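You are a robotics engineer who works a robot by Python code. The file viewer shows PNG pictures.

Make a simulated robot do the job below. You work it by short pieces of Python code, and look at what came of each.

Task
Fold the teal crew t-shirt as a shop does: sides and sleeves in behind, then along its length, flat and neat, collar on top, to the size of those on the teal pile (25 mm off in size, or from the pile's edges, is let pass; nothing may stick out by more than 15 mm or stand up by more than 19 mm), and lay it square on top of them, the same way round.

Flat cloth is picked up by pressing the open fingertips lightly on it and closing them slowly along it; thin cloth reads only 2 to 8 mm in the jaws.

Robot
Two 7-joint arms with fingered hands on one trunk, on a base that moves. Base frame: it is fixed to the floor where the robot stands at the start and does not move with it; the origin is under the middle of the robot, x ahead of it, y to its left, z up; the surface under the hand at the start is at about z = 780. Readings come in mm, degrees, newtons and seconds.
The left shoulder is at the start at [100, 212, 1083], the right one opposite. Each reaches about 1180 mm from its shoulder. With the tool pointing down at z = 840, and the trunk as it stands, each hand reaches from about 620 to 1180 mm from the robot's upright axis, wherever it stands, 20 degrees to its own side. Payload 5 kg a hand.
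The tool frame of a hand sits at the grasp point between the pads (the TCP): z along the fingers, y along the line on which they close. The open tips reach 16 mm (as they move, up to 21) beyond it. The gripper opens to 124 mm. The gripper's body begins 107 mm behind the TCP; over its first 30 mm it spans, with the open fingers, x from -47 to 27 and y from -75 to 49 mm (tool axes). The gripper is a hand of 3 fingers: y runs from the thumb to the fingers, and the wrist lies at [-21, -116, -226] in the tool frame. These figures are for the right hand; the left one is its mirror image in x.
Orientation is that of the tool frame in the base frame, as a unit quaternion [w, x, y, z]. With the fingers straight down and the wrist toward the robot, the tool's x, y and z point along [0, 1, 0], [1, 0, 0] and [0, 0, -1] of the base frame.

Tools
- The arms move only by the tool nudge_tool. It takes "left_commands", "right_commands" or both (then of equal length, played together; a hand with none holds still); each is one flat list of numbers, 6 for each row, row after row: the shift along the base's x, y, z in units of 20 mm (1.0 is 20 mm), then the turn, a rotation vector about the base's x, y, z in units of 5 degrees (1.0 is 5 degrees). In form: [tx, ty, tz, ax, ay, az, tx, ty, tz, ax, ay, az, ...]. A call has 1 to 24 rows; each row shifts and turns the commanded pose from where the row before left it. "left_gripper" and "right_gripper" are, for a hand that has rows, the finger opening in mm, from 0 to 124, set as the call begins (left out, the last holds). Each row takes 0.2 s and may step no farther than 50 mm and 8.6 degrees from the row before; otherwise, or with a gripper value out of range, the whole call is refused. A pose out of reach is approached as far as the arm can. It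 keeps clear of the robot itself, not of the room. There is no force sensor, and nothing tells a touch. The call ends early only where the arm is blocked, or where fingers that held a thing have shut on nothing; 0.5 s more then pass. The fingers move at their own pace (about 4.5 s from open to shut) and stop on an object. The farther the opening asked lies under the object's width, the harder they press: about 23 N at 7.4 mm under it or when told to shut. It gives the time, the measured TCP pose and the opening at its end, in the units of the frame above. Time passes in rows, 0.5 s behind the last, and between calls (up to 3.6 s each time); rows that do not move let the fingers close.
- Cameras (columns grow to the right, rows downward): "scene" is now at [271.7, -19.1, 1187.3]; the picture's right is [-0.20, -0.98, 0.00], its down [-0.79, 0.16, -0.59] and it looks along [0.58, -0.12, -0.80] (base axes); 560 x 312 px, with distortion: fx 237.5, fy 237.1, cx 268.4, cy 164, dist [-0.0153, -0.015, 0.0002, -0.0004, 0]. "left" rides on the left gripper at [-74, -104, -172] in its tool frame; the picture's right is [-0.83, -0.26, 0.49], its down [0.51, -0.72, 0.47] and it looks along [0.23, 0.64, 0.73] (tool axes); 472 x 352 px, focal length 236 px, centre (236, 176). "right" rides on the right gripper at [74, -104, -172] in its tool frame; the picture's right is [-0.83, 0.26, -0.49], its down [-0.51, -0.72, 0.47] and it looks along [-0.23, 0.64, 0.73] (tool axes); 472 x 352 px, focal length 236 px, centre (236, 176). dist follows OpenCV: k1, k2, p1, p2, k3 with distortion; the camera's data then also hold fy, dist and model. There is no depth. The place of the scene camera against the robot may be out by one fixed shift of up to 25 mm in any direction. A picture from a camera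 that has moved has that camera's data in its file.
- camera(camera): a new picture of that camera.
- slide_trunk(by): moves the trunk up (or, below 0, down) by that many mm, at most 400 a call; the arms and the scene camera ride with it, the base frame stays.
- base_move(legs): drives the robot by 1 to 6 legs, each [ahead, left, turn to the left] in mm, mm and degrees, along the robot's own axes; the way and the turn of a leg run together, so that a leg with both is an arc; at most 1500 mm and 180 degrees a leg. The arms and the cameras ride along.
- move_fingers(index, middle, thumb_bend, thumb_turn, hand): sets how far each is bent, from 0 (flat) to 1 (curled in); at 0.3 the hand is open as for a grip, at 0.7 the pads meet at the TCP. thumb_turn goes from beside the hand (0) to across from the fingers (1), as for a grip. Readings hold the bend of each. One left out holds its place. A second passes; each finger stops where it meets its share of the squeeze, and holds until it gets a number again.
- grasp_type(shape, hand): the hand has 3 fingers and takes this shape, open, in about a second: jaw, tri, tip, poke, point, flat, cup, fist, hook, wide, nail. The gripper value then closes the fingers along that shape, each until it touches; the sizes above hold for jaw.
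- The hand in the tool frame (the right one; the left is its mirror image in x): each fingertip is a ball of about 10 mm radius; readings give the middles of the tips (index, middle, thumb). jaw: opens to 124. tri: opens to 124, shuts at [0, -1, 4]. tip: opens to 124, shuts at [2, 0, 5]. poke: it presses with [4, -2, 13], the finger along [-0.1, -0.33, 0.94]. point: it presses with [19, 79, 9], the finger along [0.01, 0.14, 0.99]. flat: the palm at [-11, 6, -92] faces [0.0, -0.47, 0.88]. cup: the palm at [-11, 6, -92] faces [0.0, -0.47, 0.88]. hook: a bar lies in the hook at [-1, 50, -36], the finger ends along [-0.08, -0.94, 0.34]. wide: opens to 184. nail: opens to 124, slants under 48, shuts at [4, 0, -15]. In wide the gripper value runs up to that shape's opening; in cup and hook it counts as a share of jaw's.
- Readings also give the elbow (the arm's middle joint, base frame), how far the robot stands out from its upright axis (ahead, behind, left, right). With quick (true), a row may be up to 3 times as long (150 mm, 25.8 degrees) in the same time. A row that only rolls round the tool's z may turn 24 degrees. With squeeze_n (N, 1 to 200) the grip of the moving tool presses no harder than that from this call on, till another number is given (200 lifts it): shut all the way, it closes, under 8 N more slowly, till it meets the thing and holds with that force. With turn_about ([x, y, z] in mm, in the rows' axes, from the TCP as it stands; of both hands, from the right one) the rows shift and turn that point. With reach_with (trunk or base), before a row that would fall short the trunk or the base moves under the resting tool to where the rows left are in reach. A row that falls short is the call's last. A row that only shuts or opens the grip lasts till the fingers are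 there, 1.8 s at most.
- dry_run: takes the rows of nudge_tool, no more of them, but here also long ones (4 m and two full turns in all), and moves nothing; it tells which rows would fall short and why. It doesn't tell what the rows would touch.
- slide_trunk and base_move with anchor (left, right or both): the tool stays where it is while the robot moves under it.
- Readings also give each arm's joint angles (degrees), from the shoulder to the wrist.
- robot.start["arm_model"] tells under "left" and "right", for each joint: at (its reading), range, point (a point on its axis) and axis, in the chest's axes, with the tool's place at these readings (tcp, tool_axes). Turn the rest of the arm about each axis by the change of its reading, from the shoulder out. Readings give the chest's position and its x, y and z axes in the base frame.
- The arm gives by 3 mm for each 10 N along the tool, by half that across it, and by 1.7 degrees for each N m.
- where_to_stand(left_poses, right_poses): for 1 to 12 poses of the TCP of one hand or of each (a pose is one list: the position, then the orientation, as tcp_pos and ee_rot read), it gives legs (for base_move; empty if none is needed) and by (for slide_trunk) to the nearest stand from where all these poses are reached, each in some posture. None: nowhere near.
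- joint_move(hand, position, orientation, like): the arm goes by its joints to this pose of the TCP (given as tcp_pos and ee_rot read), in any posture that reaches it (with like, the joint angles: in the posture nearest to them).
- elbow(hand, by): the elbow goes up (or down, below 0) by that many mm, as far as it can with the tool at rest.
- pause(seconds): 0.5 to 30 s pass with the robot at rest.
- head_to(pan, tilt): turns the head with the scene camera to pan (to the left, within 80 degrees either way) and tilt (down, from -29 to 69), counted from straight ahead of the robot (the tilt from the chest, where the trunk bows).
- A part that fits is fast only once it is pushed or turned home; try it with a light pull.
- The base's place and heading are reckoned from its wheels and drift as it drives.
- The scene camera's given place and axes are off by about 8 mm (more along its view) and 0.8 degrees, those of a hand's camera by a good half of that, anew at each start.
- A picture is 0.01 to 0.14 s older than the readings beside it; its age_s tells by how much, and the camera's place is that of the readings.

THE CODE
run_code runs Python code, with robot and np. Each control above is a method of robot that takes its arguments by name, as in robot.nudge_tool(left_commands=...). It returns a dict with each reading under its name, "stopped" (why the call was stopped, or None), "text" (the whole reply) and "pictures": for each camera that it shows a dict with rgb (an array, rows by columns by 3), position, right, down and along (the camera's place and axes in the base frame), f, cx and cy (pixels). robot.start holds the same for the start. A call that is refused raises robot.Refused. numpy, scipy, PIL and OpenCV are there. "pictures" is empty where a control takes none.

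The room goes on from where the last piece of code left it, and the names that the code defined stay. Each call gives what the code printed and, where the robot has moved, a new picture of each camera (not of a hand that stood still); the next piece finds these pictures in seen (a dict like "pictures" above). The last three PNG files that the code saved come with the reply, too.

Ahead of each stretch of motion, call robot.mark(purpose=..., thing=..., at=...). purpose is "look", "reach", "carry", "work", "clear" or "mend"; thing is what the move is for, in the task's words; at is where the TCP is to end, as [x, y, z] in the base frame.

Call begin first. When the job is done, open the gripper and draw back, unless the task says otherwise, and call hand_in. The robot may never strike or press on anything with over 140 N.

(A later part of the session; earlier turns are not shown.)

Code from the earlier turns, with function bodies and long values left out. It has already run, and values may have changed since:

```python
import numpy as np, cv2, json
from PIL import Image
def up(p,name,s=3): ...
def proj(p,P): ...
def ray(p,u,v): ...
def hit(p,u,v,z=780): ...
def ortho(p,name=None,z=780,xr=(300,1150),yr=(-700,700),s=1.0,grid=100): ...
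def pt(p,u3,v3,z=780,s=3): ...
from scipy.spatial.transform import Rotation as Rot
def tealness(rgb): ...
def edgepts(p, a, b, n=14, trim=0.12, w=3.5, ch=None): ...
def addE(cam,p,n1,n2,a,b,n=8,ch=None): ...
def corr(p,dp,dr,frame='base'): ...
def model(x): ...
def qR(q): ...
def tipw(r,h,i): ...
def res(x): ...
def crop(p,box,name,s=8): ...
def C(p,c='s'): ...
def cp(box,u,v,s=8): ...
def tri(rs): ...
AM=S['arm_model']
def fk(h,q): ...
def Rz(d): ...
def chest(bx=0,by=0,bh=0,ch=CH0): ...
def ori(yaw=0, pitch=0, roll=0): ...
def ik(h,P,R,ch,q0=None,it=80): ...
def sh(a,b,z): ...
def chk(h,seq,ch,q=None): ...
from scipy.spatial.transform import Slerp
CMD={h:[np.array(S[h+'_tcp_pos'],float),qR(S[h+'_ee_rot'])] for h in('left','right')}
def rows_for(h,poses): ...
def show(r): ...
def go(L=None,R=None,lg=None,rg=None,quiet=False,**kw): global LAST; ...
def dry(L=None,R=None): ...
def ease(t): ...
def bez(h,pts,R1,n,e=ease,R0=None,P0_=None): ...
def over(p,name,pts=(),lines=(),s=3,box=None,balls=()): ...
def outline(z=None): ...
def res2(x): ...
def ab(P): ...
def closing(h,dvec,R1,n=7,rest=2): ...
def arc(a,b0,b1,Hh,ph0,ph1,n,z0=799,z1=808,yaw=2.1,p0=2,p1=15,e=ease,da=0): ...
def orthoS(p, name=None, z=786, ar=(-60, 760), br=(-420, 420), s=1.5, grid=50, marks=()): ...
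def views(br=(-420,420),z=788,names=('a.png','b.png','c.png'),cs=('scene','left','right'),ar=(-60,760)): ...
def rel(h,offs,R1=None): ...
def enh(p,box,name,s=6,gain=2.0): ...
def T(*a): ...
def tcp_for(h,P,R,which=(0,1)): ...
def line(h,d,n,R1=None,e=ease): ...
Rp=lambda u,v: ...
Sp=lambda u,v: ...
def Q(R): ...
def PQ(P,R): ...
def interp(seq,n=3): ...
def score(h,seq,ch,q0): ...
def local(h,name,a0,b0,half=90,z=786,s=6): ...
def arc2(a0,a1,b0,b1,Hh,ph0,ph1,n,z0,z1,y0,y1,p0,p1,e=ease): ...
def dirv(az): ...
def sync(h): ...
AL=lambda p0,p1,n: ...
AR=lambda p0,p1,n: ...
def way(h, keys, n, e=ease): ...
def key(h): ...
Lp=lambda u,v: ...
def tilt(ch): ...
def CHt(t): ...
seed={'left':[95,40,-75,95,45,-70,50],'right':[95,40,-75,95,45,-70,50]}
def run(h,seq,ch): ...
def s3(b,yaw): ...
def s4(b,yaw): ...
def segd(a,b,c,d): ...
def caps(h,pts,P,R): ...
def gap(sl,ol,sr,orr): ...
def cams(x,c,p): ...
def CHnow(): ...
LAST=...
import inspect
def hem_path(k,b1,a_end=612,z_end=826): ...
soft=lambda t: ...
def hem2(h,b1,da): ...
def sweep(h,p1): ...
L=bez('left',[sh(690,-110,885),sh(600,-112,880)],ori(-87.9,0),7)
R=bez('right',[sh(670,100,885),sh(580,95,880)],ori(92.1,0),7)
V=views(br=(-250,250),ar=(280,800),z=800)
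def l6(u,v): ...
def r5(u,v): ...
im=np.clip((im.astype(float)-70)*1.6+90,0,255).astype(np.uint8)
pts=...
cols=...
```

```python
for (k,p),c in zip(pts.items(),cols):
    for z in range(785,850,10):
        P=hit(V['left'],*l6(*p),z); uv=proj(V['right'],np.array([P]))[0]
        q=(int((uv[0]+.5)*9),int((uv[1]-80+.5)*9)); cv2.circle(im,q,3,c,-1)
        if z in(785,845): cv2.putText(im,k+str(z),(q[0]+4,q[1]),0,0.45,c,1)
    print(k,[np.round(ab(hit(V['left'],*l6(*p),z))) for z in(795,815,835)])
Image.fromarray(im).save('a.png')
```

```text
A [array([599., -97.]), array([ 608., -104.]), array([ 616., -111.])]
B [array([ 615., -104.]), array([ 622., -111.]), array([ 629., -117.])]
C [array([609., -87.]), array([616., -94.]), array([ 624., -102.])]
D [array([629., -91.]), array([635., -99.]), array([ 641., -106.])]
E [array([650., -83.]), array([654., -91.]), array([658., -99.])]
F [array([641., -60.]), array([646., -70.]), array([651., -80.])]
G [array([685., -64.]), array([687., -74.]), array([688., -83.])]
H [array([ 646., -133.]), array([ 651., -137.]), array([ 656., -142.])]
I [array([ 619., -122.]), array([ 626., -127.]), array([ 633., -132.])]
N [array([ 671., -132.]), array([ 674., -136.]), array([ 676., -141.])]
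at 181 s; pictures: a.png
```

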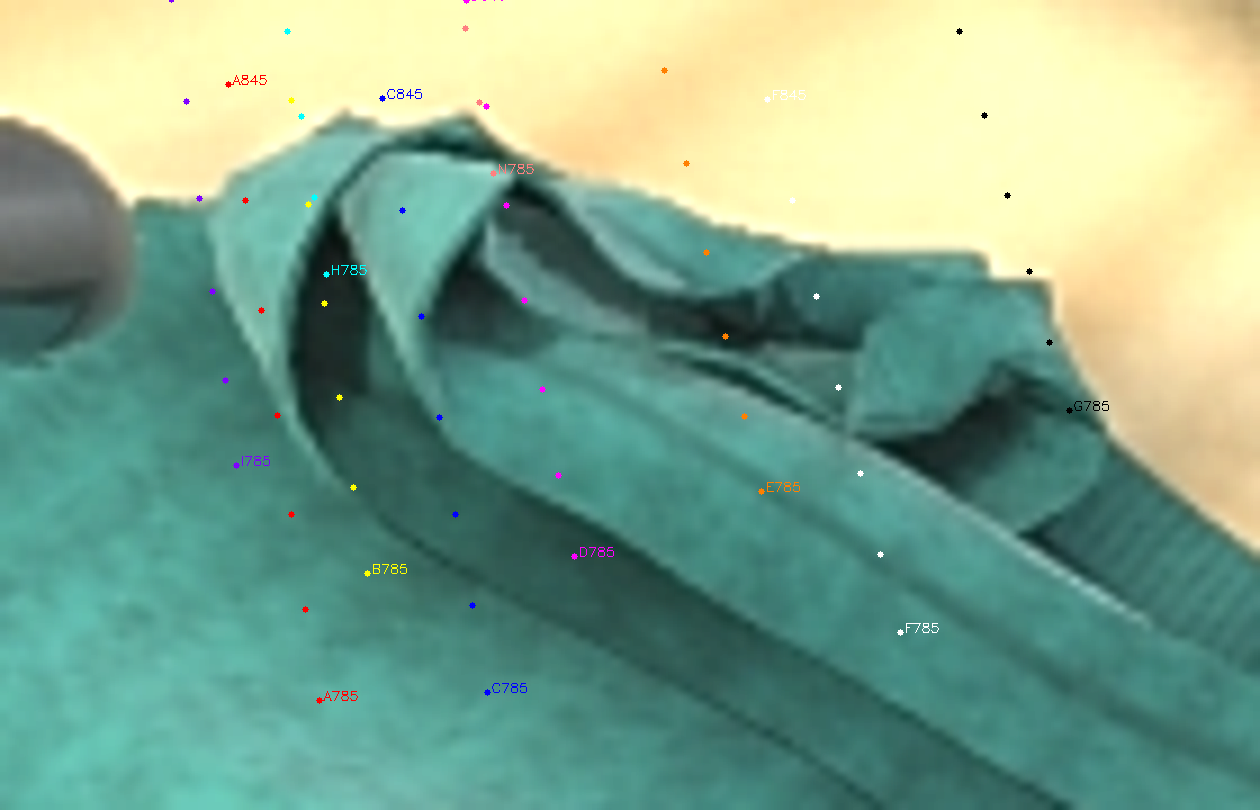

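```python
def tipb(h,R,which,op):
    # fingertip-bottom offset for a given opening
    t={'f':np.array([4. if h=='left' else -4.,op/2+10,5.2]),'t':np.array([0,-op/2-10,4.0])}[which]
    return R@t-[0,0,10]
Rs=ori(-90,-24)
prof=[(572,-110,856,.3,36),(569,-110,843,.6,41),(570,-109,828,.85,46),(576,-109,814,1,51),(586,-109,805,1,56),(598,-109,802,1,56),(612,-109,802,1,56),(627,-110,802,1,56),(642,-110,802,1,56),(657,-111,802,1,56),(672,-112,801,1,56),(687,-113,801,1,56),(701,-114,801,1,56),(711,-114,807,1,56),(716,-114,825,1,56),(716,-114,850,1,56)]
sl=Slerp([0,1],Rot.from_matrix([CMD['left'][1],Rs]))
L=[]
for a,b,z,u,op in prof:
    Rm=sl(u).as_matrix(); L.append((sh(a,b,z)-tipb('left',Rm,'f',op),Rm))
print([np.round([*ab(p),p[2]]) for p,_ in L]); print(dry(L,None))
```

```text
[array([ 599., -114.,  875.]), array([ 597., -113.,  866.]), array([ 599., -112.,  854.]), array([ 606., -112.,  843.]), array([ 619., -112.,  835.]), array([ 631., -112.,  832.]), array([ 645., -112.,  832.]), array([ 660., -113.,  832.]), array([ 675., -113.,  832.]), array([ 690., -114.,  832.]), array([ 705., -115.,  831.]), array([ 720., -116.,  831.]), array([ 734., -117.,  831.]), array([ 744., -117.,  837.]), array([ 749., -117.,  855.]), array([ 749., -117.,  880.])]
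every row is in reach
left fingertips at the last pose, as now bent (base frame): [[636.0, 291.0, 864.0], [660.0, 291.0, 864.0], [644.0, 339.0, 886.0]]
at 181 s; pictures: scene
```

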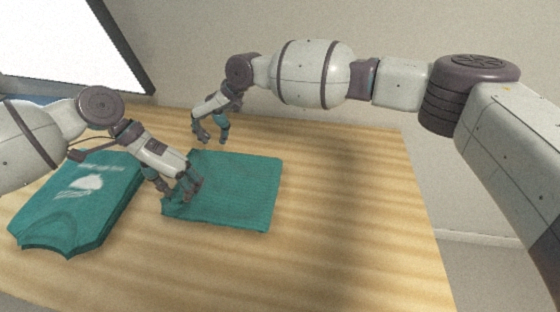

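```python
robot.mark(purpose='mend',thing='smooth the turned-back hem corner of the teal t-shirt',at=list(L[-1][0]))
r=go(L,None,lg=56)
V=views(br=(-250,250),ar=(280,800),z=797)
enh(V['right'],(0,70,250,270),'b.png',5,1.5)
enh(V['left'],(90,100,290,300),'c.png',5,1.5)
```

```text
left [644.1 313.  878.8] dev [-0.9  0.5 -1.4] rot [ 0.2 -0.1  0.1] w 55.0 tips [[-7.8, 37.7, 4.8], [15.7, 38.1, 4.8], [-0.2, -39.1, 3.5]] tipz [848.9 848.8 881.7]
right [862.8 151.8 879.6] dev [-0.1  0.1 -0.4] rot [ 0.1  0.2 -0.3] w 33.3 tips [[8.8, 25.6, 4.5], [-15.2, 26.0, 5.0], [0.0, -26.8, 3.4]] tipz [865.2 864.6 866.1]
t 184.4 stopped None chest [171.1, -187.3, 1248.7] base [118.6, -208.7, 22.5]
at 184 s; pictures: scene, left, a.png, b.png, c.png
```

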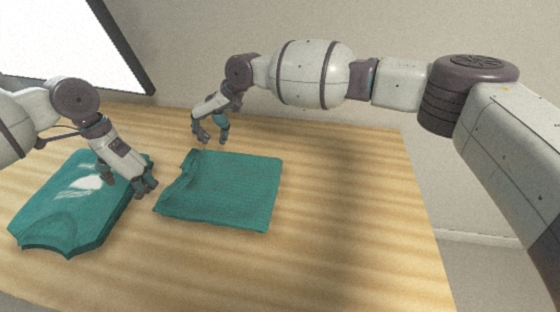

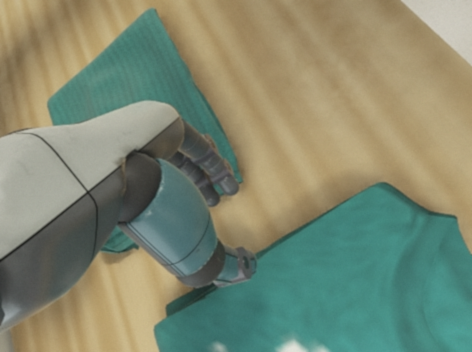

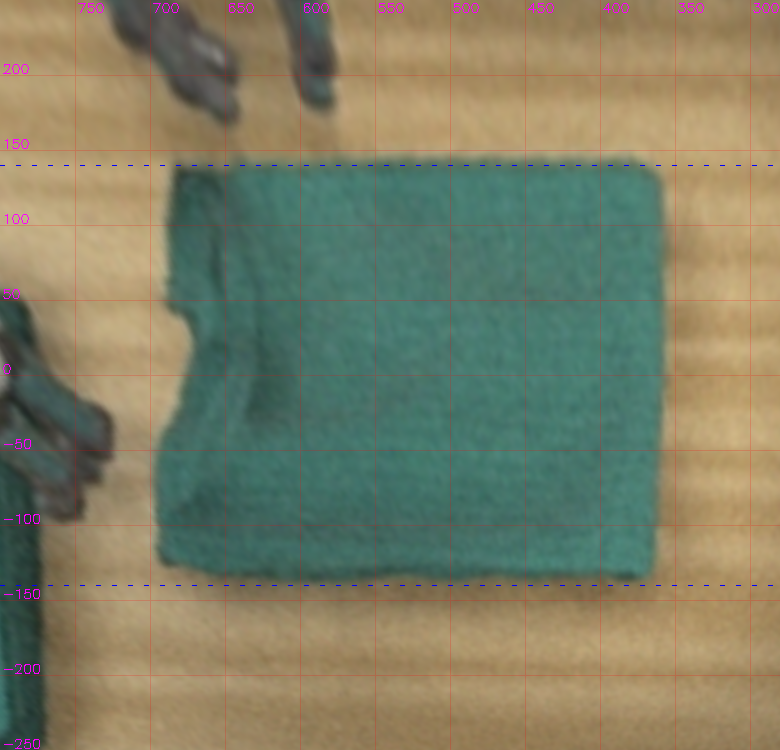

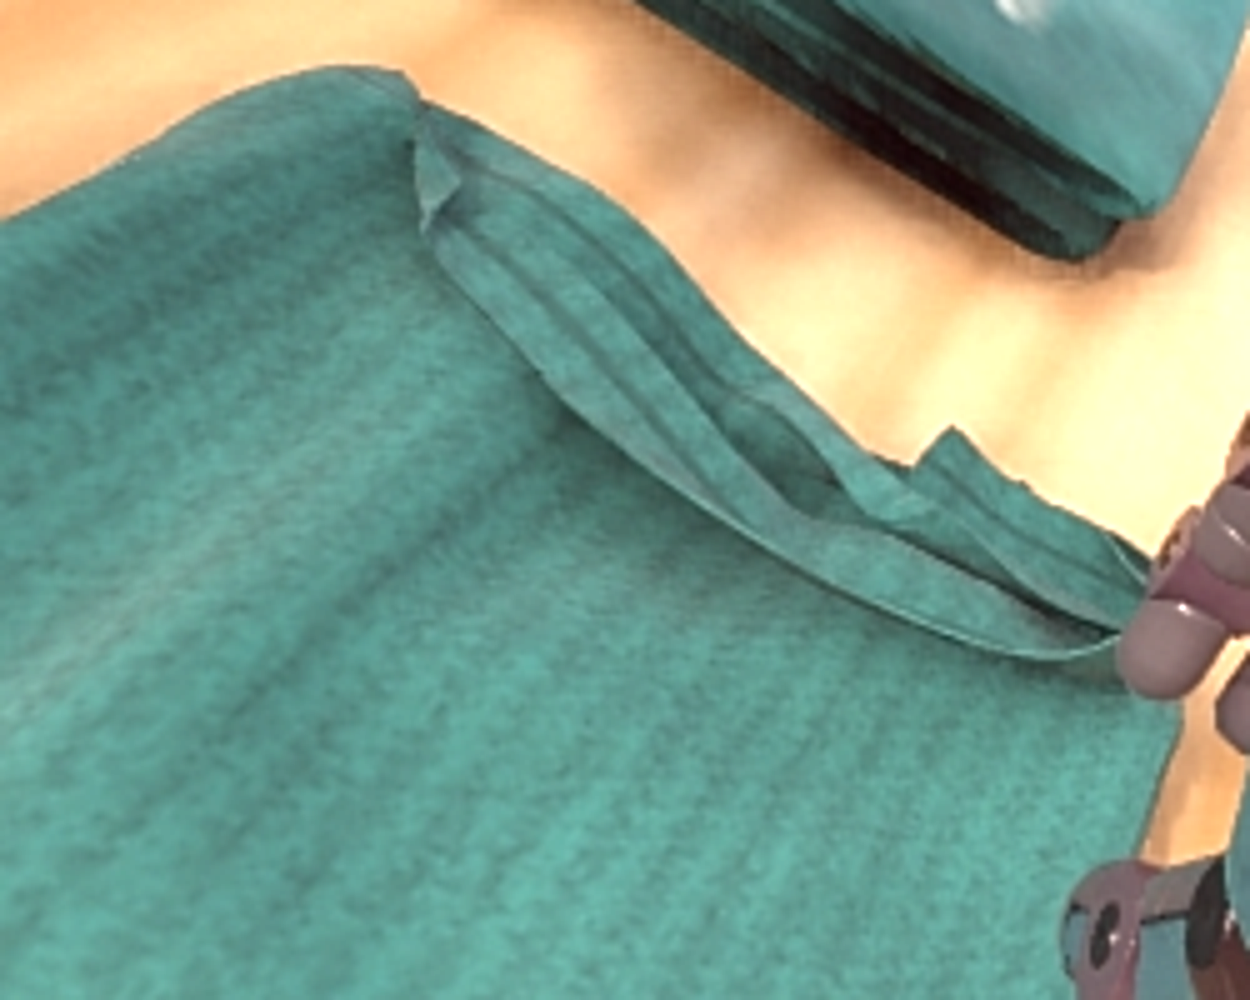

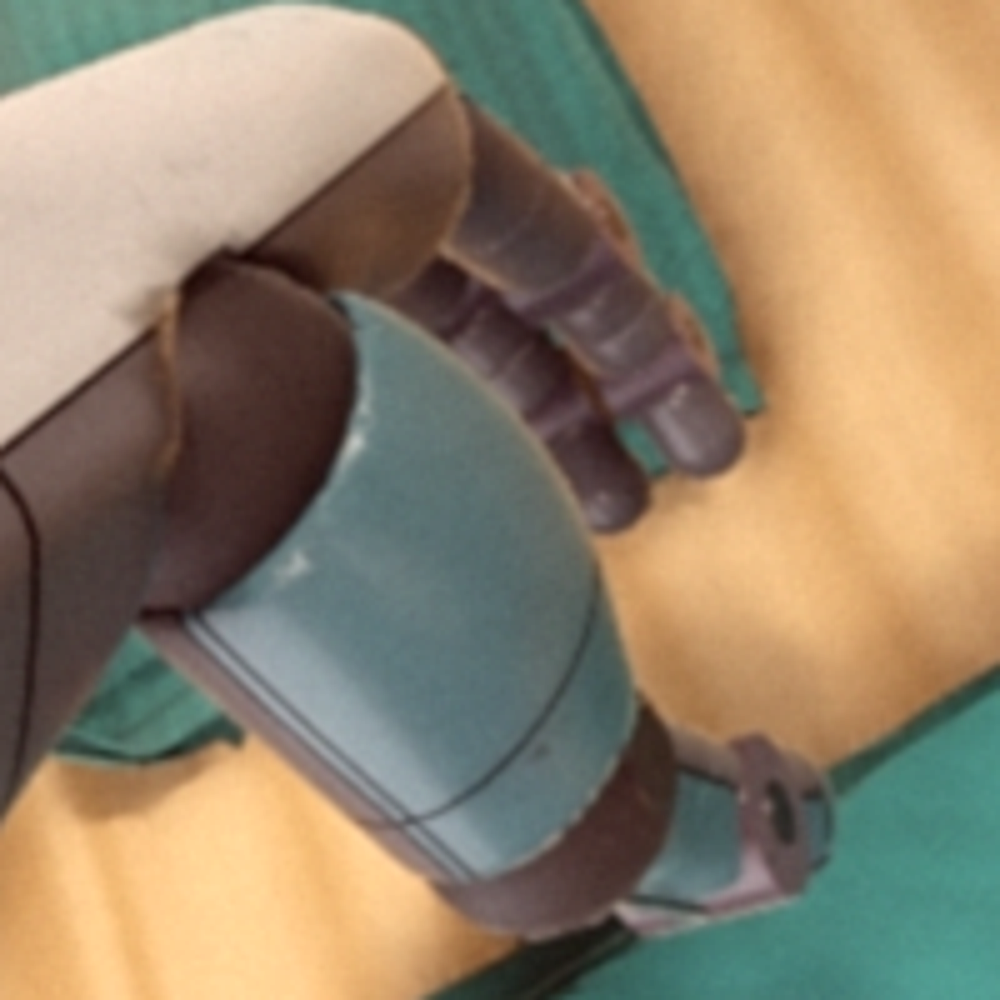

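```python
orthoS(V['right'],'a.png',z=803,ar=(560,730),br=(-150,150),s=4,grid=20)
print(ab(V['right']['position']),V['right']['position'],ab(V['scene']['position']),V['scene']['position'])
```

```text
[479.6  26.9] [ 798.6   48.8 1049.8] [ 305.5 -423.6] [ 354.9 -141.8 1367.7]
at 184 s; pictures: a.png
```

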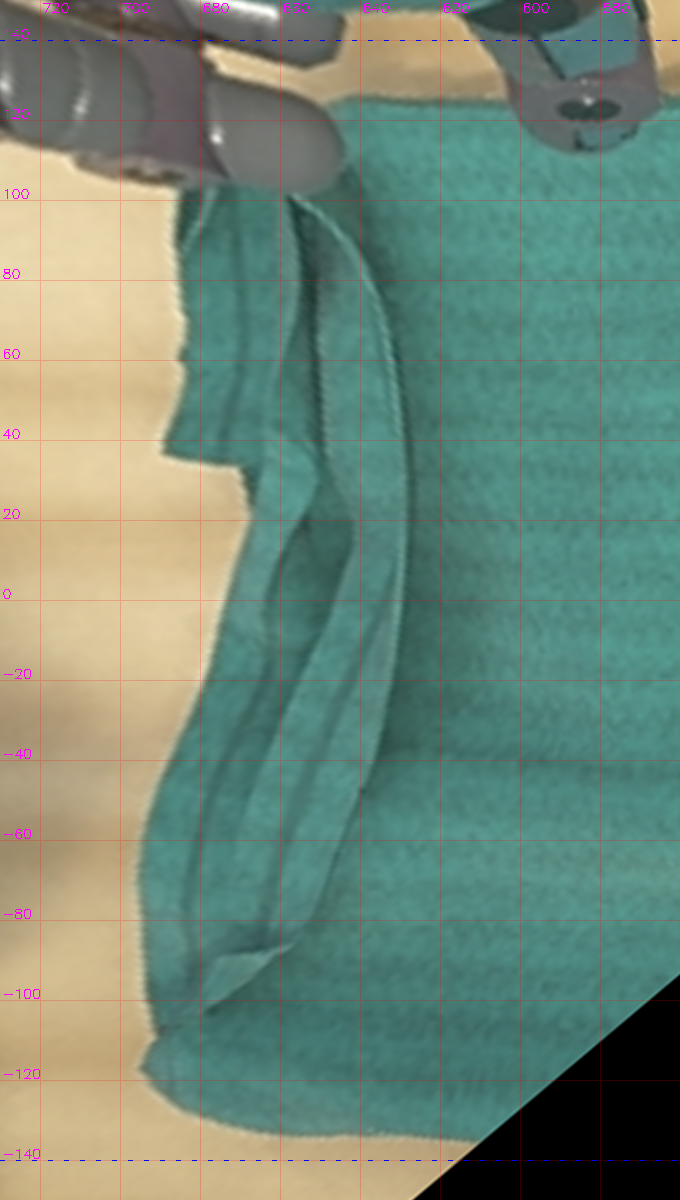

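```python
Rs=ori(92.1,22)
prof=[(558,84,860,.15,36),(564,62,849,.4,41),(572,40,836,.65,46),(581,26,822,.85,51),(592,20,811,1,54),(604,19,805,1,54),(617,19,803,1,54),(631,19,801,1,54),(646,19,799,1,54),(661,19,798,1,54),(676,19,797,1,54),(691,19,797,1,54),(704,19,798,1,54),(713,19,806,1,54),(716,20,825,1,54),(714,22,850,1,54)]
sl=Slerp([0,1],Rot.from_matrix([CMD['right'][1],Rs]))
R=[]
for a,b,z,u,op in prof:
    Rm=sl(u).as_matrix(); R.append((sh(a,b,z)-tipb('right',Rm,'t',op),Rm))
print([np.round([*ab(p),p[2]]) for p,_ in R]); t=dry(None,R); print(t)
q=LAST['right_joint angles']
q=chk('right',[R[4],R[-1]],CHnow(),q)
print(LAST['left_elbow'],LAST['left_tcp_pos'], np.array(LAST['left_tcp_pos'])+qR(LAST['left_ee_rot'])@[21,-116,-226], np.array(LAST['left_tcp_pos'])+qR(LAST['left_ee_rot'])@[-74,-104,-172])
```

```text
[array([586.,  84., 876.]), array([594.,  62., 868.]), array([603.,  40., 858.]), array([613.,  26., 847.]), array([625.,  20., 839.]), array([637.,  19., 833.]), array([650.,  19., 831.]), array([664.,  19., 829.]), array([679.,  19., 827.]), array([694.,  19., 826.]), array([709.,  19., 825.]), array([724.,  19., 825.]), array([737.,  19., 826.]), array([746.,  19., 834.]), array([749.,  20., 853.]), array([747.,  22., 878.])]
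every row is in reach
right fingertips at the last pose, as now bent (base frame): [[774.0, 341.0, 883.0], [798.0, 342.0, 883.0], [784.0, 292.0, 865.0]]
right [786. 194. 839.] err 0 0 [ 95.  31. -87.  89.  93. -24. -25.] elb [ 719. -423. 1081.]
right [784. 316. 878.] err 0 0 [ 98.  17. -85.  77.  91. -28. -21.] elb [ 719. -306. 1091.]
[249.0, 469.9, 1185.0] [644.1, 313.0, 878.8] [ 664.5  326.  1132.5] [ 569.6  337.1 1078.2]
at 184 s; pictures: scene
```

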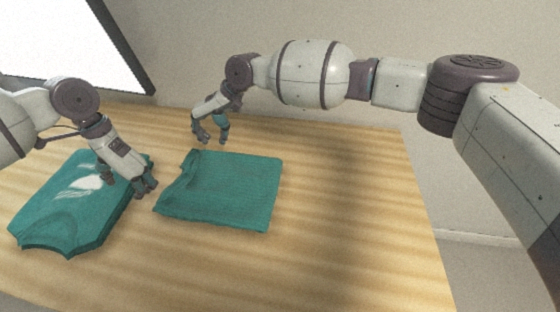

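```python
robot.mark(purpose='mend',thing='smooth the cuffed middle of the hem of the teal t-shirt',at=list(R[-1][0]))
r=go(None,R,rg=54)
V=views(br=(-250,250),ar=(280,800),z=797)
enh(V['right'],(0,170,300,352),'b.png',4,1.5)
enh(V['scene'],(140,135,300,245),'c.png',7,1.6)
```

```text
left [644.  312.6 878.8] dev [-1.   0.1 -1.4] rot [ 0.2 -0.1  0.1] w 55.0 tips [[-7.8, 37.7, 4.8], [15.7, 38.1, 4.8], [-0.2, -39.1, 3.5]] tipz [848.9 848.8 881.7]
right [783.6 315.4 877.3] dev [-0.2 -0.3 -0.3] rot [0.1 0.2 0. ] w 53.0 tips [[8.6, 36.2, 5.3], [-14.6, 37.8, 4.8], [1.3, -38.1, 3.4]] tipz [876.1 877.1 849.8]
t 188.0 stopped None chest [170.8, -187.7, 1248.8] base [118.5, -208.7, 22.5]
at 188 s; pictures: scene, right, a.png, b.png, c.png
```

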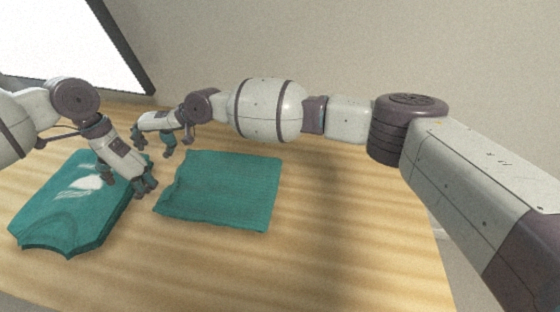

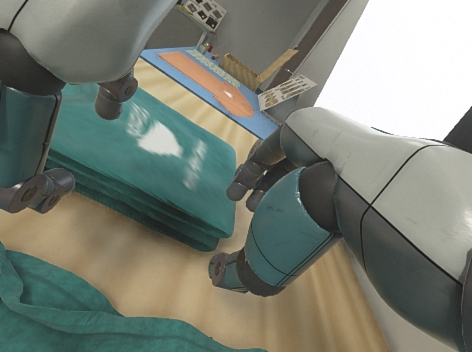

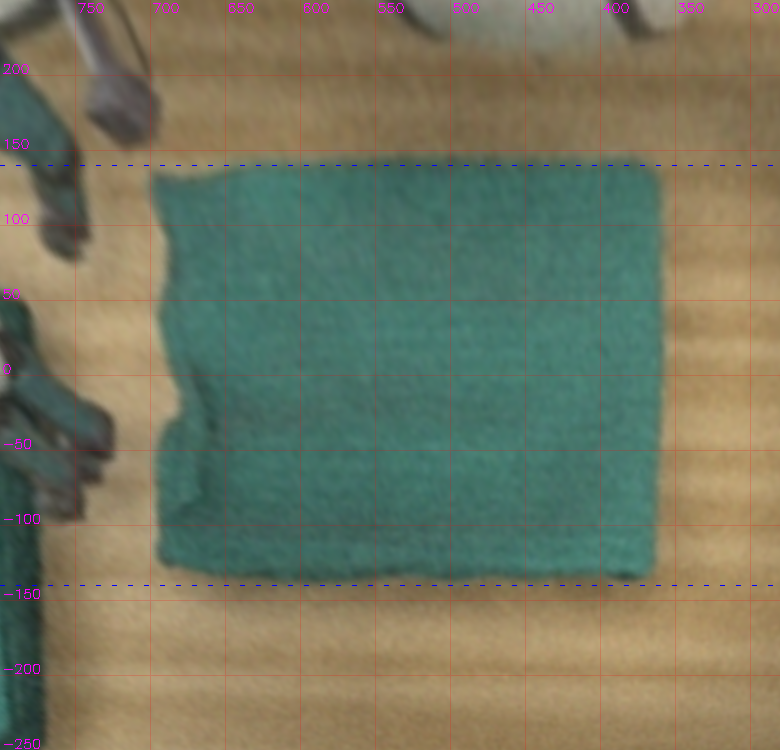

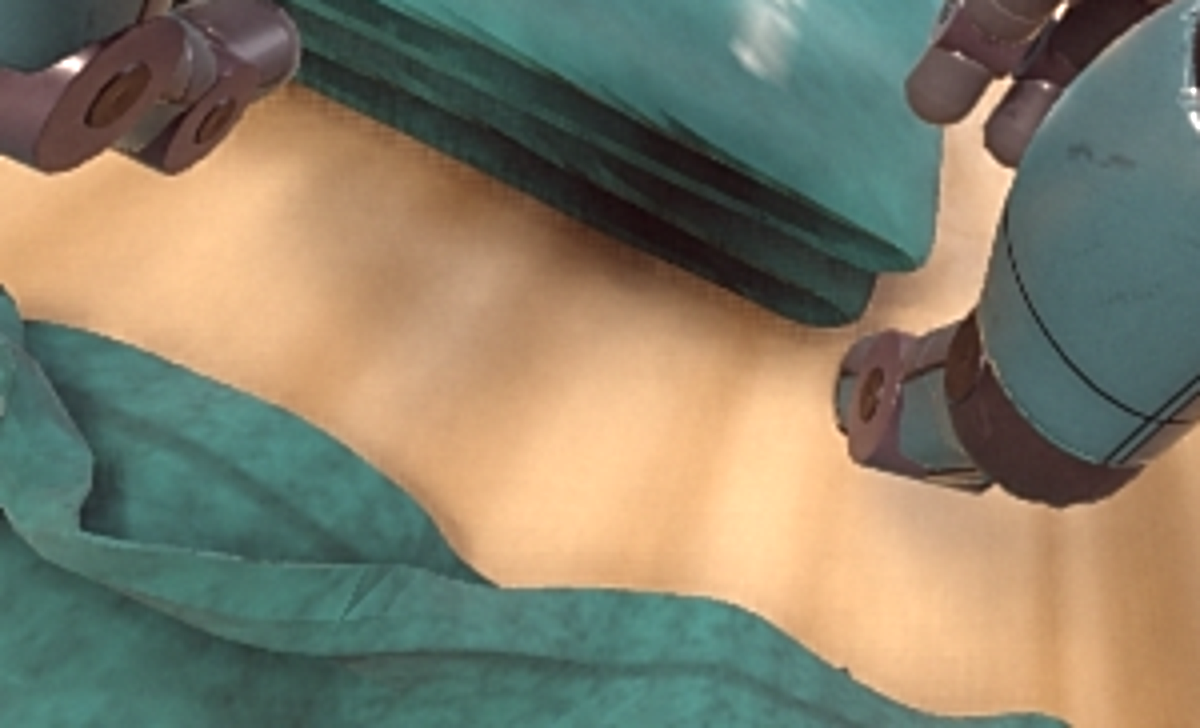

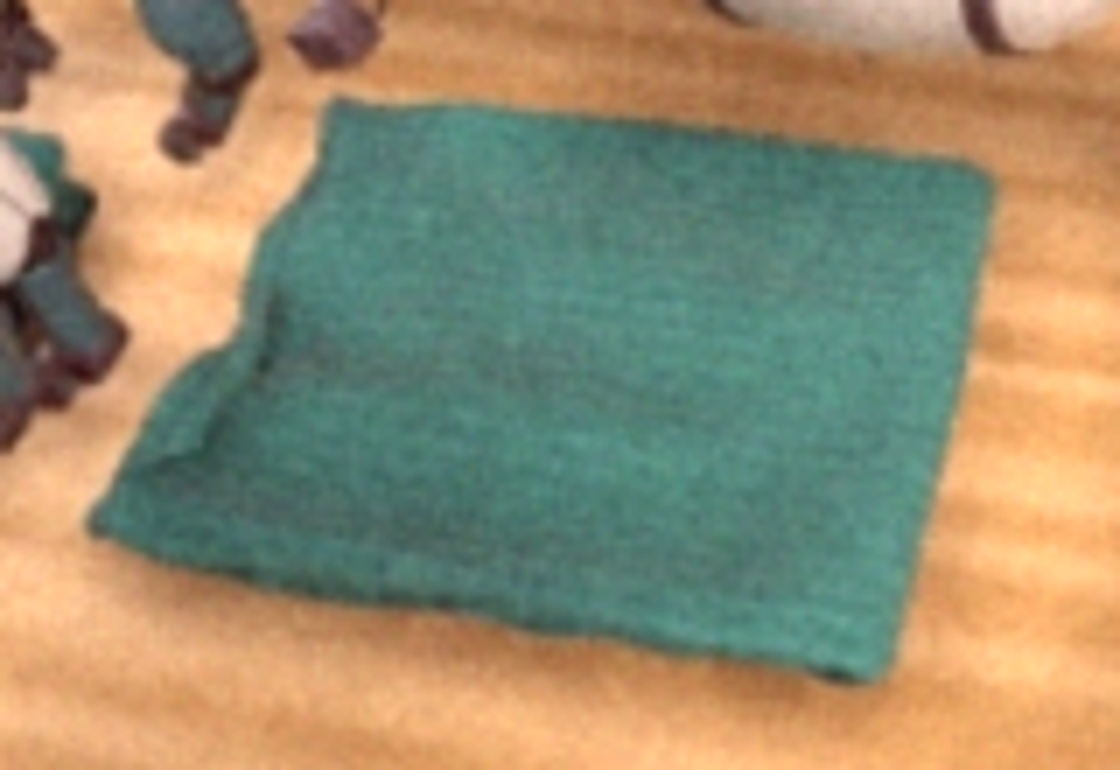

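```python
print(seed); print(np.array(AM['left']['range']).tolist()); print(np.array(AM['right']['range']).tolist())
print(LAST['left_joint angles'],LAST['right_joint angles'])
for yl in (60,70,80,92):
    Lp=bez('left',[sh(640,-170,930),sh(420,-170,900),sh(378,-108,840)],ori(yl,7),22)
    Lp+=bez('left',[sh(378,-108,803)],ori(yl,7),2,R0=ori(yl,7),P0_=Lp[-1][0])
    Rp=bez('right',[sh(600,90,890),sh(420,108,880),sh(378,108,840)],ori(92.1,7),22)
    Rp+=bez('right',[sh(378,108,803)],ori(92.1,7),2,R0=ori(92.1,7),P0_=Rp[-1][0])
    print(yl,dry(Lp,Rp)[:600])
```

```text
{'left': [95, 40, -75, 95, 45, -70, 50], 'right': [95, 40, -75, 95, 45, -70, 50]}
[[-66.0, 170.0], [-23.0, 147.0], [-147.0, 147.0], [2.0, 144.0], [-164.0, 164.0], [-115.0, 115.0], [-172.0, 172.0]]
[[-66.0, 170.0], [-23.0, 147.0], [-147.0, 147.0], [2.0, 144.0], [-164.0, 164.0], [-115.0, 115.0], [-172.0, 172.0]]
[106.9, 53.9, -89.1, 99.8, 94.6, -78.7, -68.1] [100.5, 17.3, -88.8, 76.9, 94.5, -25.3, -22.2]
60 every row is in reach
left fingertips at the last pose, as now bent (base frame): [[692.0, -29.0, 801.0], [671.0, -17.0, 801.0], [647.0, -91.0, 793.0]]
right fingertips at the last pose, as now bent (base frame): [[872.0, -14.0, 803.0], [896.0, -12.0, 803.0], [884.0, -86.0, 796.0]]
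70 every row is in reach
left fingertips at the last pose, as now bent (base frame): [[687.0, -24.0, 801.0], [664.0, -16.0, 801.0], [653.0, -94.0, 793.0]]
right fingertips at the last pose, as now bent (base frame): [[872.0, -14.0, 803.0], [896.0, -12.0, 803.0], [884.0, -86.0, 796.0]]
80 every row is in reach
left fingertips at the last pose, as now bent (base frame): [[681.0, -21.0, 801.0], [657.0, -17.0, 801.0], [660.0, -95.0, 793.0]]
right fingertips at the last pose, as now bent (base frame): [[872.0, -14.0, 803.0], [896.0, -12.0, 803.0], [884.0, -86.0, 796.0]]
92 left hand would fall short: row 19, 20, 21, 22, 23, 24 (row 19: joint 7 at its end (1 is at the shoulder); short by 10.0 mm and 6.0 degrees; another posture of the arm reaches the last pose; with reach_with the robot looks for a place from which the rows are in reach)
left fingertips at the last pose, as now bent (base frame): [[673.0, -19.0, 801.0], [649.0, -20.0, 801.0], [668.0, -96.0, 793.0]]
right fingertips at the last pose, as now bent (base frame): [[872.0, -14.0, 803.0], [896.0, -12.0, 803.0], [884.0, -86.0, 796.0]]
at 188 s; pictures: scene
```

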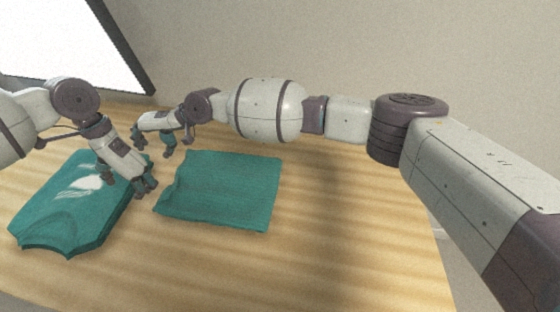

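```python
kl,kr=key('left'),key('right'); print(np.round(kl),np.round(kr))
def W(a,b,z,yaw,p): return (sh(a,b,z),ori(yaw,p))
def hands(cx,cy,z,yaw,pitch=0,half=108,dl=0):
    c=np.array([cx,cy,z],float); s=dirv(yaw+90)
    return (c+half*s,ori(yaw+dl,pitch)),(c-half*s,ori(yaw,pitch))
for yl in (76,84,92):
    Lp=[W(680,-150,905,-60,-10),W(600,-170,910,-15,0),W(500,-170,900,30,3),W(410,-140,870,65,6),W(378,-108,840,yl,7),W(378,-108,803,yl,7),W(358,-108,802,yl,12)]
    Rp=[W(660,50,890,92,15),W(560,90,890,92,10),W(470,108,880,92,7),W(400,108,860,92,7),W(378,108,840,92,7),W(378,108,803,92,7),W(358,108,802,92,12)]
    for a,z in((400,860),(470,950),(530,1050),(560,1170)):
        Lp.append(W(a,-108,z,yl,12)); Rp.append(W(a,108,z,92,12))
    c=sh(560,0,0)
    for u in(.25,.5,.75,1):
        l,r_=hands(c[0]-40*u,c[1]-40*u,1190,92-u*69.5,12,108,(yl-92)*(1-u)); Lp.append(l); Rp.append(r_)
    print(yl,dry(Lp,Rp)[:400])
    ql=LAST['left_joint angles']; qr=LAST['right_joint angles']
    if yl==84: chk('left',Lp,CHnow(),ql); chk('right',Rp,CHnow(),qr)
```

```text
[   0.  749. -117.  880.  -90.  -24.] [  0. 747.  22. 878.  92.  22.]
76 every row is in reach
left fingertips at the last pose, as now bent (base frame): [[725.0, 195.0, 1191.0], [716.0, 217.0, 1191.0], [652.0, 174.0, 1177.0]]
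right fingertips at the last pose, as now bent (base frame): [[800.0, 10.0, 1193.0], [810.0, -12.0, 1193.0], [737.0, -25.0, 1179.0]]
84 every row is in reach
left fingertips at the last pose, as now bent (base frame): [[725.0, 195.0, 1192.0], [716.0, 217.0, 1191.0], [652.0, 174.0, 1177.0]]
right fingertips at the last pose, as now bent (base frame): [[800.0, 10.0, 1193.0], [810.0, -12.0, 1193.0], [737.0, -25.0, 1179.0]]
left [614. 243. 905.] err 0 0 [103.  61. -84. 111.  97. -64. -37.] elb [ 186.  484. 1179.]
left [597. 162. 910.] err 0 0 [ 98.  66. -83. 131.  57. -55.  35.] elb [ 145.  487. 1167.]
left [601.  62. 900.] err 0 0 [  96.   43.  -88.  139.   31. -100.   97.] elb [ 312.  427. 1104.]
left [634. -27. 870.] err 0 0 [ 121.   13. -115.  123.   61. -107.  155.] elb [ 517.  263. 1254.]
left [668. -58. 840.] err 0 0 [ 122.    2. -118.  108.   76. -105.  169.] elb [ 554.  185. 1260.]
left [668. -58. 803.] err 0 0 [ 118.    2. -119.  106.   73. -105.  169.] elb [ 555.  184. 1226.]
left [668. -78. 802.] err 1 1 [ 117.   -3. -120.  103.   74. -109.  170.] elb [ 568.  144. 1220.]
left [667. -36. 860.] err 0 0 [ 127.    0. -122.  109.   80. -105.  170.] elb [ 556.  169. 1302.]
left [664.  34. 950.] err 0 0 [ 139.    8. -123.  117.   84. -102.  164.] elb [ 509.  223. 1397.]
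left [ 662.   94. 1050.] err 0 0 [ 148.   17. -121.  120.   86. -103.  154.] elb [ 440.  275. 1466.]
left [ 661.  124. 1170.] err 0 0 [ 157.   24. -117.  118.   91. -107.  143.] elb [ 373.  300. 1519.]
left [ 655.  147. 1190.] err 0 0 [ 155.   33. -110.  125.   79. -106.  128.] elb [ 331.  361. 1485.]
left [ 658.  167. 1190.] err 0 0 [ 148.   43. -103.  129.   68. -102.  111.] elb [ 295.  414. 1427.]
left [ 669.  181. 1190.] err 0 0 [140.  50. -94. 130.  61. -94.  92.] elb [ 261.  451. 1366.]
left [ 687.  188. 1190.] err 0 0 [133.  55. -87. 128.  60. -83.  75.] elb [ 234.  469. 1324.]
right [815. 230. 890.] err 0 0 [103.  25. -88.  82.  94. -34. -21.] elb [ 735. -366. 1129.]
right [859. 132. 890.] err 0 0 [102.  33. -85.  85.  97. -42. -27.] elb [ 732. -435. 1133.]
right [880.  42. 880.] err 0 0 [100.  41. -82.  88.  99. -46. -32.] elb [ 719. -499. 1129.]
right [883. -28. 860.] err 0 0 [ 96.  47. -79.  91. 100. -47. -37.] elb [ 696. -555. 1117.]
right [883. -50. 840.] err 0 0 [ 92.  49. -77.  91. 100. -47. -40.] elb [ 686. -570. 1105.]
right [883. -50. 803.] err 0 0 [ 89.  48. -76.  89. 100. -46. -42.] elb [ 681. -564. 1083.]
right [884. -70. 802.] err 0 0 [ 84.  50. -71.  90. 105. -44. -49.] elb [ 662. -589. 1068.]
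right [883. -28. 860.] err 0 0 [ 88.  48. -70.  92. 101. -47. -41.] elb [ 680. -565. 1083.]
right [880.  42. 950.] err 0 0 [ 96.  42. -70.  91.  97. -51. -31.] elb [ 710. -513. 1113.]
right [ 878.  102. 1050.] err 0 0 [103.  35. -68.  88.  96. -57. -24.] elb [ 734. -455. 1155.]
right [ 877.  132. 1170.] err 0 0 [112.  31. -65.  83.  98. -65. -20.] elb [ 746. -412. 1213.]
right [ 863.   90. 1190.] err 0 0 [115.  38. -68.  97.  85. -61.   6.] elb [ 738. -474. 1235.]
right [ 840.   50. 1190.] err 0 0 [117.  43. -71. 109.  70. -66.  33.] elb [ 727. -515. 1249.]
right [ 808.   15. 1190.] err 0 0 [120.  45. -74. 119.  60. -78.  57.] elb [ 722. -529. 1266.]
right [ 770.  -12. 1190.] err 0 0 [126.  44. -80. 126.  57. -92.  79.] elb [ 722. -519. 1306.]
92 left hand would fall short: row 7 (row 7: joint 6, 7 at its end (1 is at the shoulder); short by 8.0 mm and 2.0 degrees; another posture of the arm reaches the last pose; with reach_with the robot looks for a place from which the rows are in reach)
left fingertips at the last pose, as now bent (base frame): [[725.0, 195.0, 1192.0], [716.0, 217.0, 1191.0], [652.0, 174.0, 1177.0]]
right fingertips a
at 188 s; pictures: scene
```

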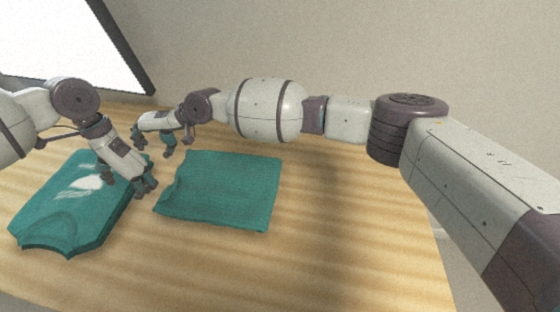

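```python
vs=lambda t:0.72*t+0.28*ease(t)
L=way('left',[key('left'),(0.25,665,-140,902,-48,-12),(0.5,565,-155,900,-6,-2),(0.75,455,-138,878,36,4),(1,381,-103,842,76,7)],24,vs)
R=way('right',[key('right'),(0.25,625,80,888,92.1,15),(0.5,505,102,880,92.1,9),(0.75,415,105,862,92.1,7),(1,381,104,842,92.1,7)],24,vs)
for S,h in((L,'left'),(R,'right')):
    P=np.array([CMD[h][0]]+[p for p,_ in S]); Rr=[CMD[h][1]]+[m for _,m in S]
    print(np.linalg.norm(np.diff(P,axis=0),axis=1).max(),max(np.degrees(Rot.from_matrix(b@a.T).magnitude()) for a,b in zip(Rr[:-1],Rr[1:])))
t=dry(L,R); print(t)
assert 'every row' in t
robot.mark(purpose='reach',thing='fold edge of the folded teal t-shirt',at=list(L[-1][0]))
r=go(L,R,lg=42,rg=42)
print(r['left_joint angles'],r['right_joint angles'])
pl=local('left','a.png',390,-100,z=795); pr=local('right','b.png',390,90,z=795)
```

```text
22.59582607719842 8.129364129820132
23.679991529570035 1.2824289348562459
every row is in reach
left fingertips at the last pose, as now bent (base frame): [[688.0, -19.0, 840.0], [665.0, -14.0, 840.0], [662.0, -92.0, 832.0]]
right fingertips at the last pose, as now bent (base frame): [[869.0, -11.0, 842.0], [893.0, -9.0, 842.0], [880.0, -83.0, 834.0]]
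left [672.  -54.6 841.1] dev [-0.4 -0.1 -0.9] rot [-0.2 -0.2  0.2] w 43.6 tips [[-8.5, 30.8, 5.1], [16.1, 30.5, 5.3], [-0.5, -31.1, 3.2]] tipz [829.7 829.4 824.2]
right [879.3 -46.7 842.6] dev [0.  0.1 0.6] rot [ 0.2  0.2 -0. ] w 39.3 tips [[8.9, 31.5, 4.7], [-14.2, 30.3, 5.0], [-0.1, -32.4, 4.1]] tipz [831.9 831.4 824.5]
t 193.4 stopped None chest [170.7, -187.6, 1249.8] base [118.6, -208.7, 22.5]
[111.5, 8.1, -109.1, 111.1, 61.7, -114.7, 158.3] [99.4, 49.6, -87.5, 91.9, 106.0, -42.0, -41.0]
left [[ 409.  -87.]
 [ 415. -110.]
 [ 351. -111.]]
right [[413.  95.]
 [412. 118.]
 [350. 104.]]
at 193 s; pictures: scene, right, left, a.png, b.png
```

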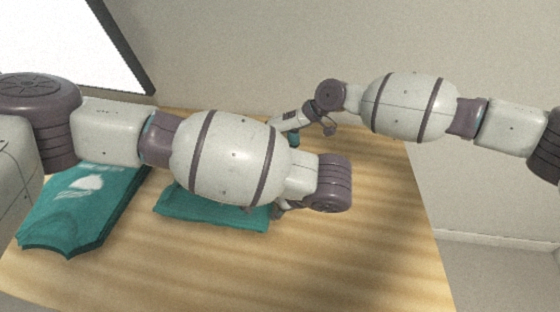

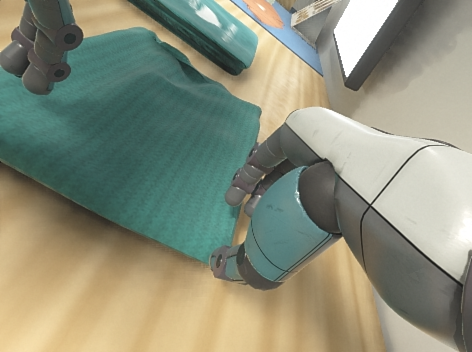

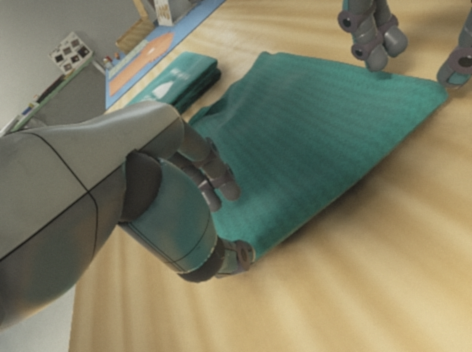

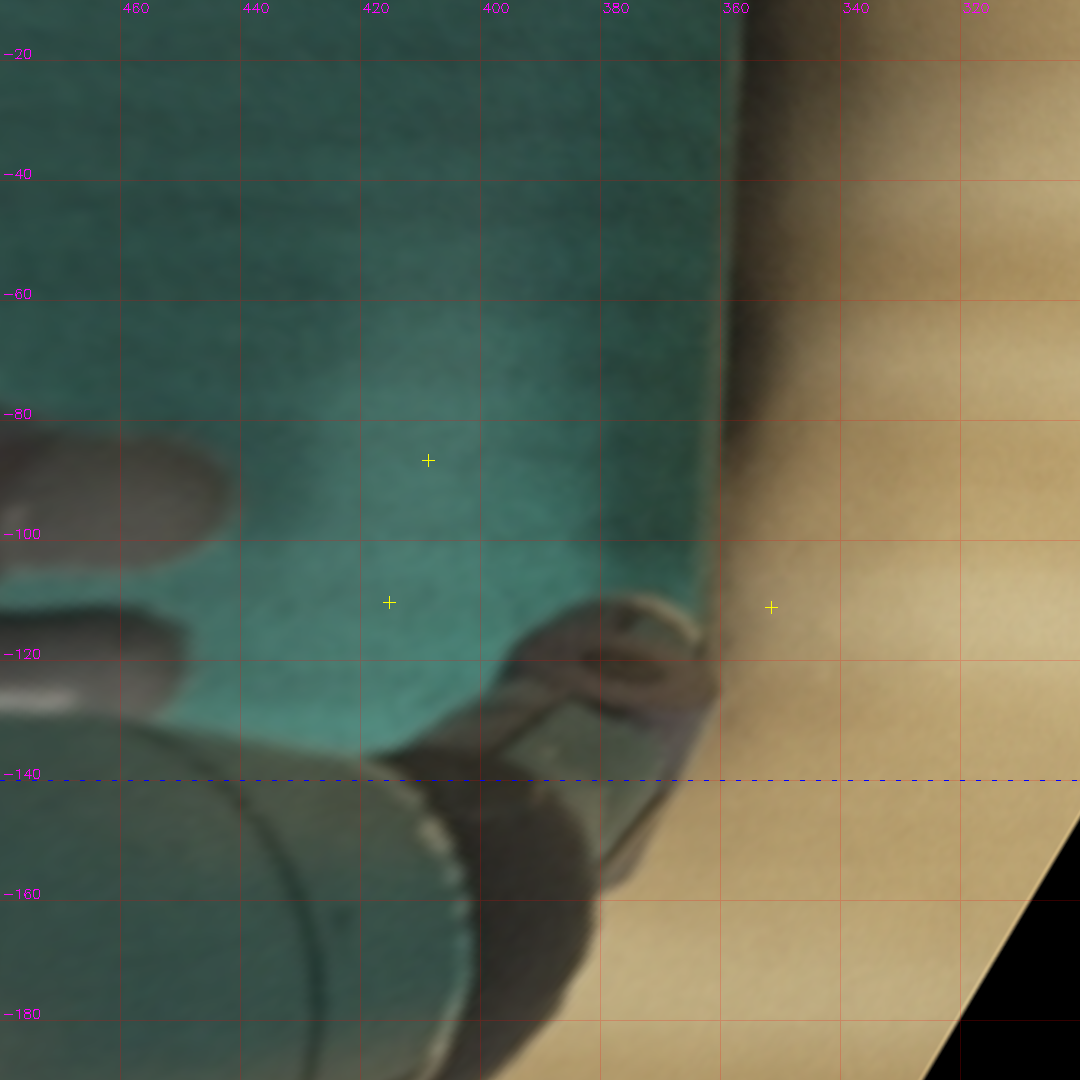

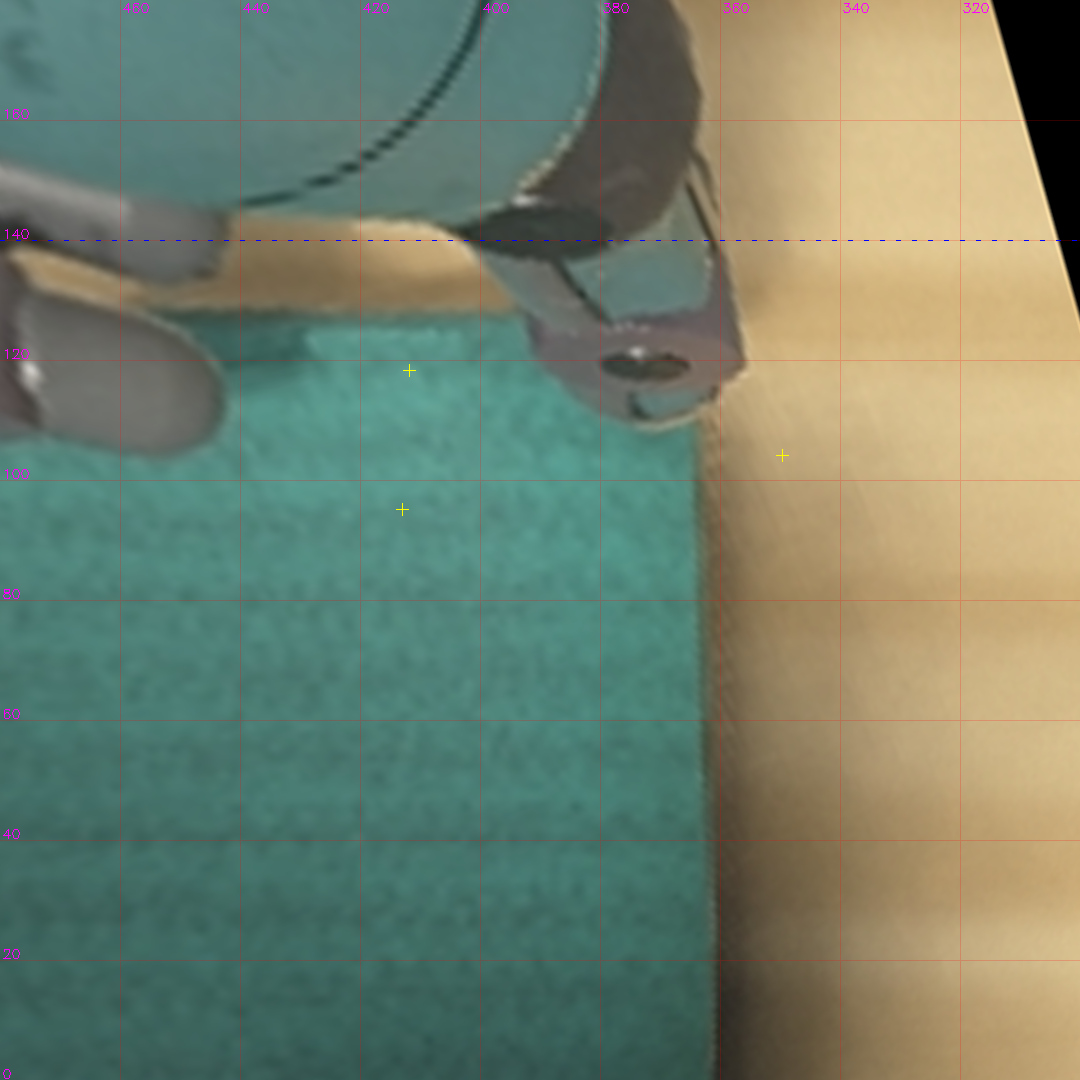

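```python
def edge_v(p,u,v0,v1):
    im=p['rgb'].astype(float); g=(im[...,1]-im[...,0])/(im.sum(2)+30)
    col=g[v0:v1,u-1:u+2].mean(1); thr=(col[:3].mean()+col[-3:].mean())/2
    i=np.argmax((col-thr)*np.sign(col[-1]-thr)>0); return v0+i-1+(thr-col[i-1])/(col[i]-col[i-1])
for u in (300,320,340,395,405,420,430):
    v=edge_v(pl,u,int(45+(u-280)*0.17) if u<350 else int(66+(u-395)*0.15),int(45+(u-280)*0.17)+22 if u<350 else int(66+(u-395)*0.15)+22)
    print('far edge from left cam',u,round(v,1),[(z,)+tuple(np.round(ab(hit(pl,u,v,z)))) for z in(795,800,805,810)])
enh(pl,(330,20,472,190),'a.png',7,1.4); enh(pr,(0,20,160,240),'b.png',5,1.4)
```

```text
far edge from left cam 300 55.5 [(795, np.float64(595.0), np.float64(134.0)), (800, np.float64(587.0), np.float64(129.0)), (805, np.float64(578.0), np.float64(124.0)), (810, np.float64(569.0), np.float64(119.0))]
far edge from left cam 320 58.6 [(795, np.float64(549.0), np.float64(136.0)), (800, np.float64(541.0), np.float64(131.0)), (805, np.float64(533.0), np.float64(126.0)), (810, np.float64(526.0), np.float64(121.0))]
far edge from left cam 340 62.3 [(795, np.float64(508.0), np.float64(136.0)), (800, np.float64(502.0), np.float64(131.0)), (805, np.float64(495.0), np.float64(126.0)), (810, np.float64(489.0), np.float64(121.0))]
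far edge from left cam 395 73.7 [(795, np.float64(425.0), np.float64(135.0)), (800, np.float64(420.0), np.float64(130.0)), (805, np.float64(416.0), np.float64(125.0)), (810, np.float64(411.0), np.float64(120.0))]
far edge from left cam 405 75.6 [(795, np.float64(413.0), np.float64(135.0)), (800, np.float64(409.0), np.float64(130.0)), (805, np.float64(405.0), np.float64(125.0)), (810, np.float64(400.0), np.float64(120.0))]
far edge from left cam 420 78.7 [(795, np.float64(397.0), np.float64(135.0)), (800, np.float64(393.0), np.float64(130.0)), (805, np.float64(389.0), np.float64(125.0)), (810, np.float64(385.0), np.float64(120.0))]
far edge from left cam 430 80.3 [(795, np.float64(387.0), np.float64(135.0)), (800, np.float64(383.0), np.float64(130.0)), (805, np.float64(380.0), np.float64(125.0)), (810, np.float64(376.0), np.float64(120.0))]
at 193 s; pictures: a.png, b.png
```

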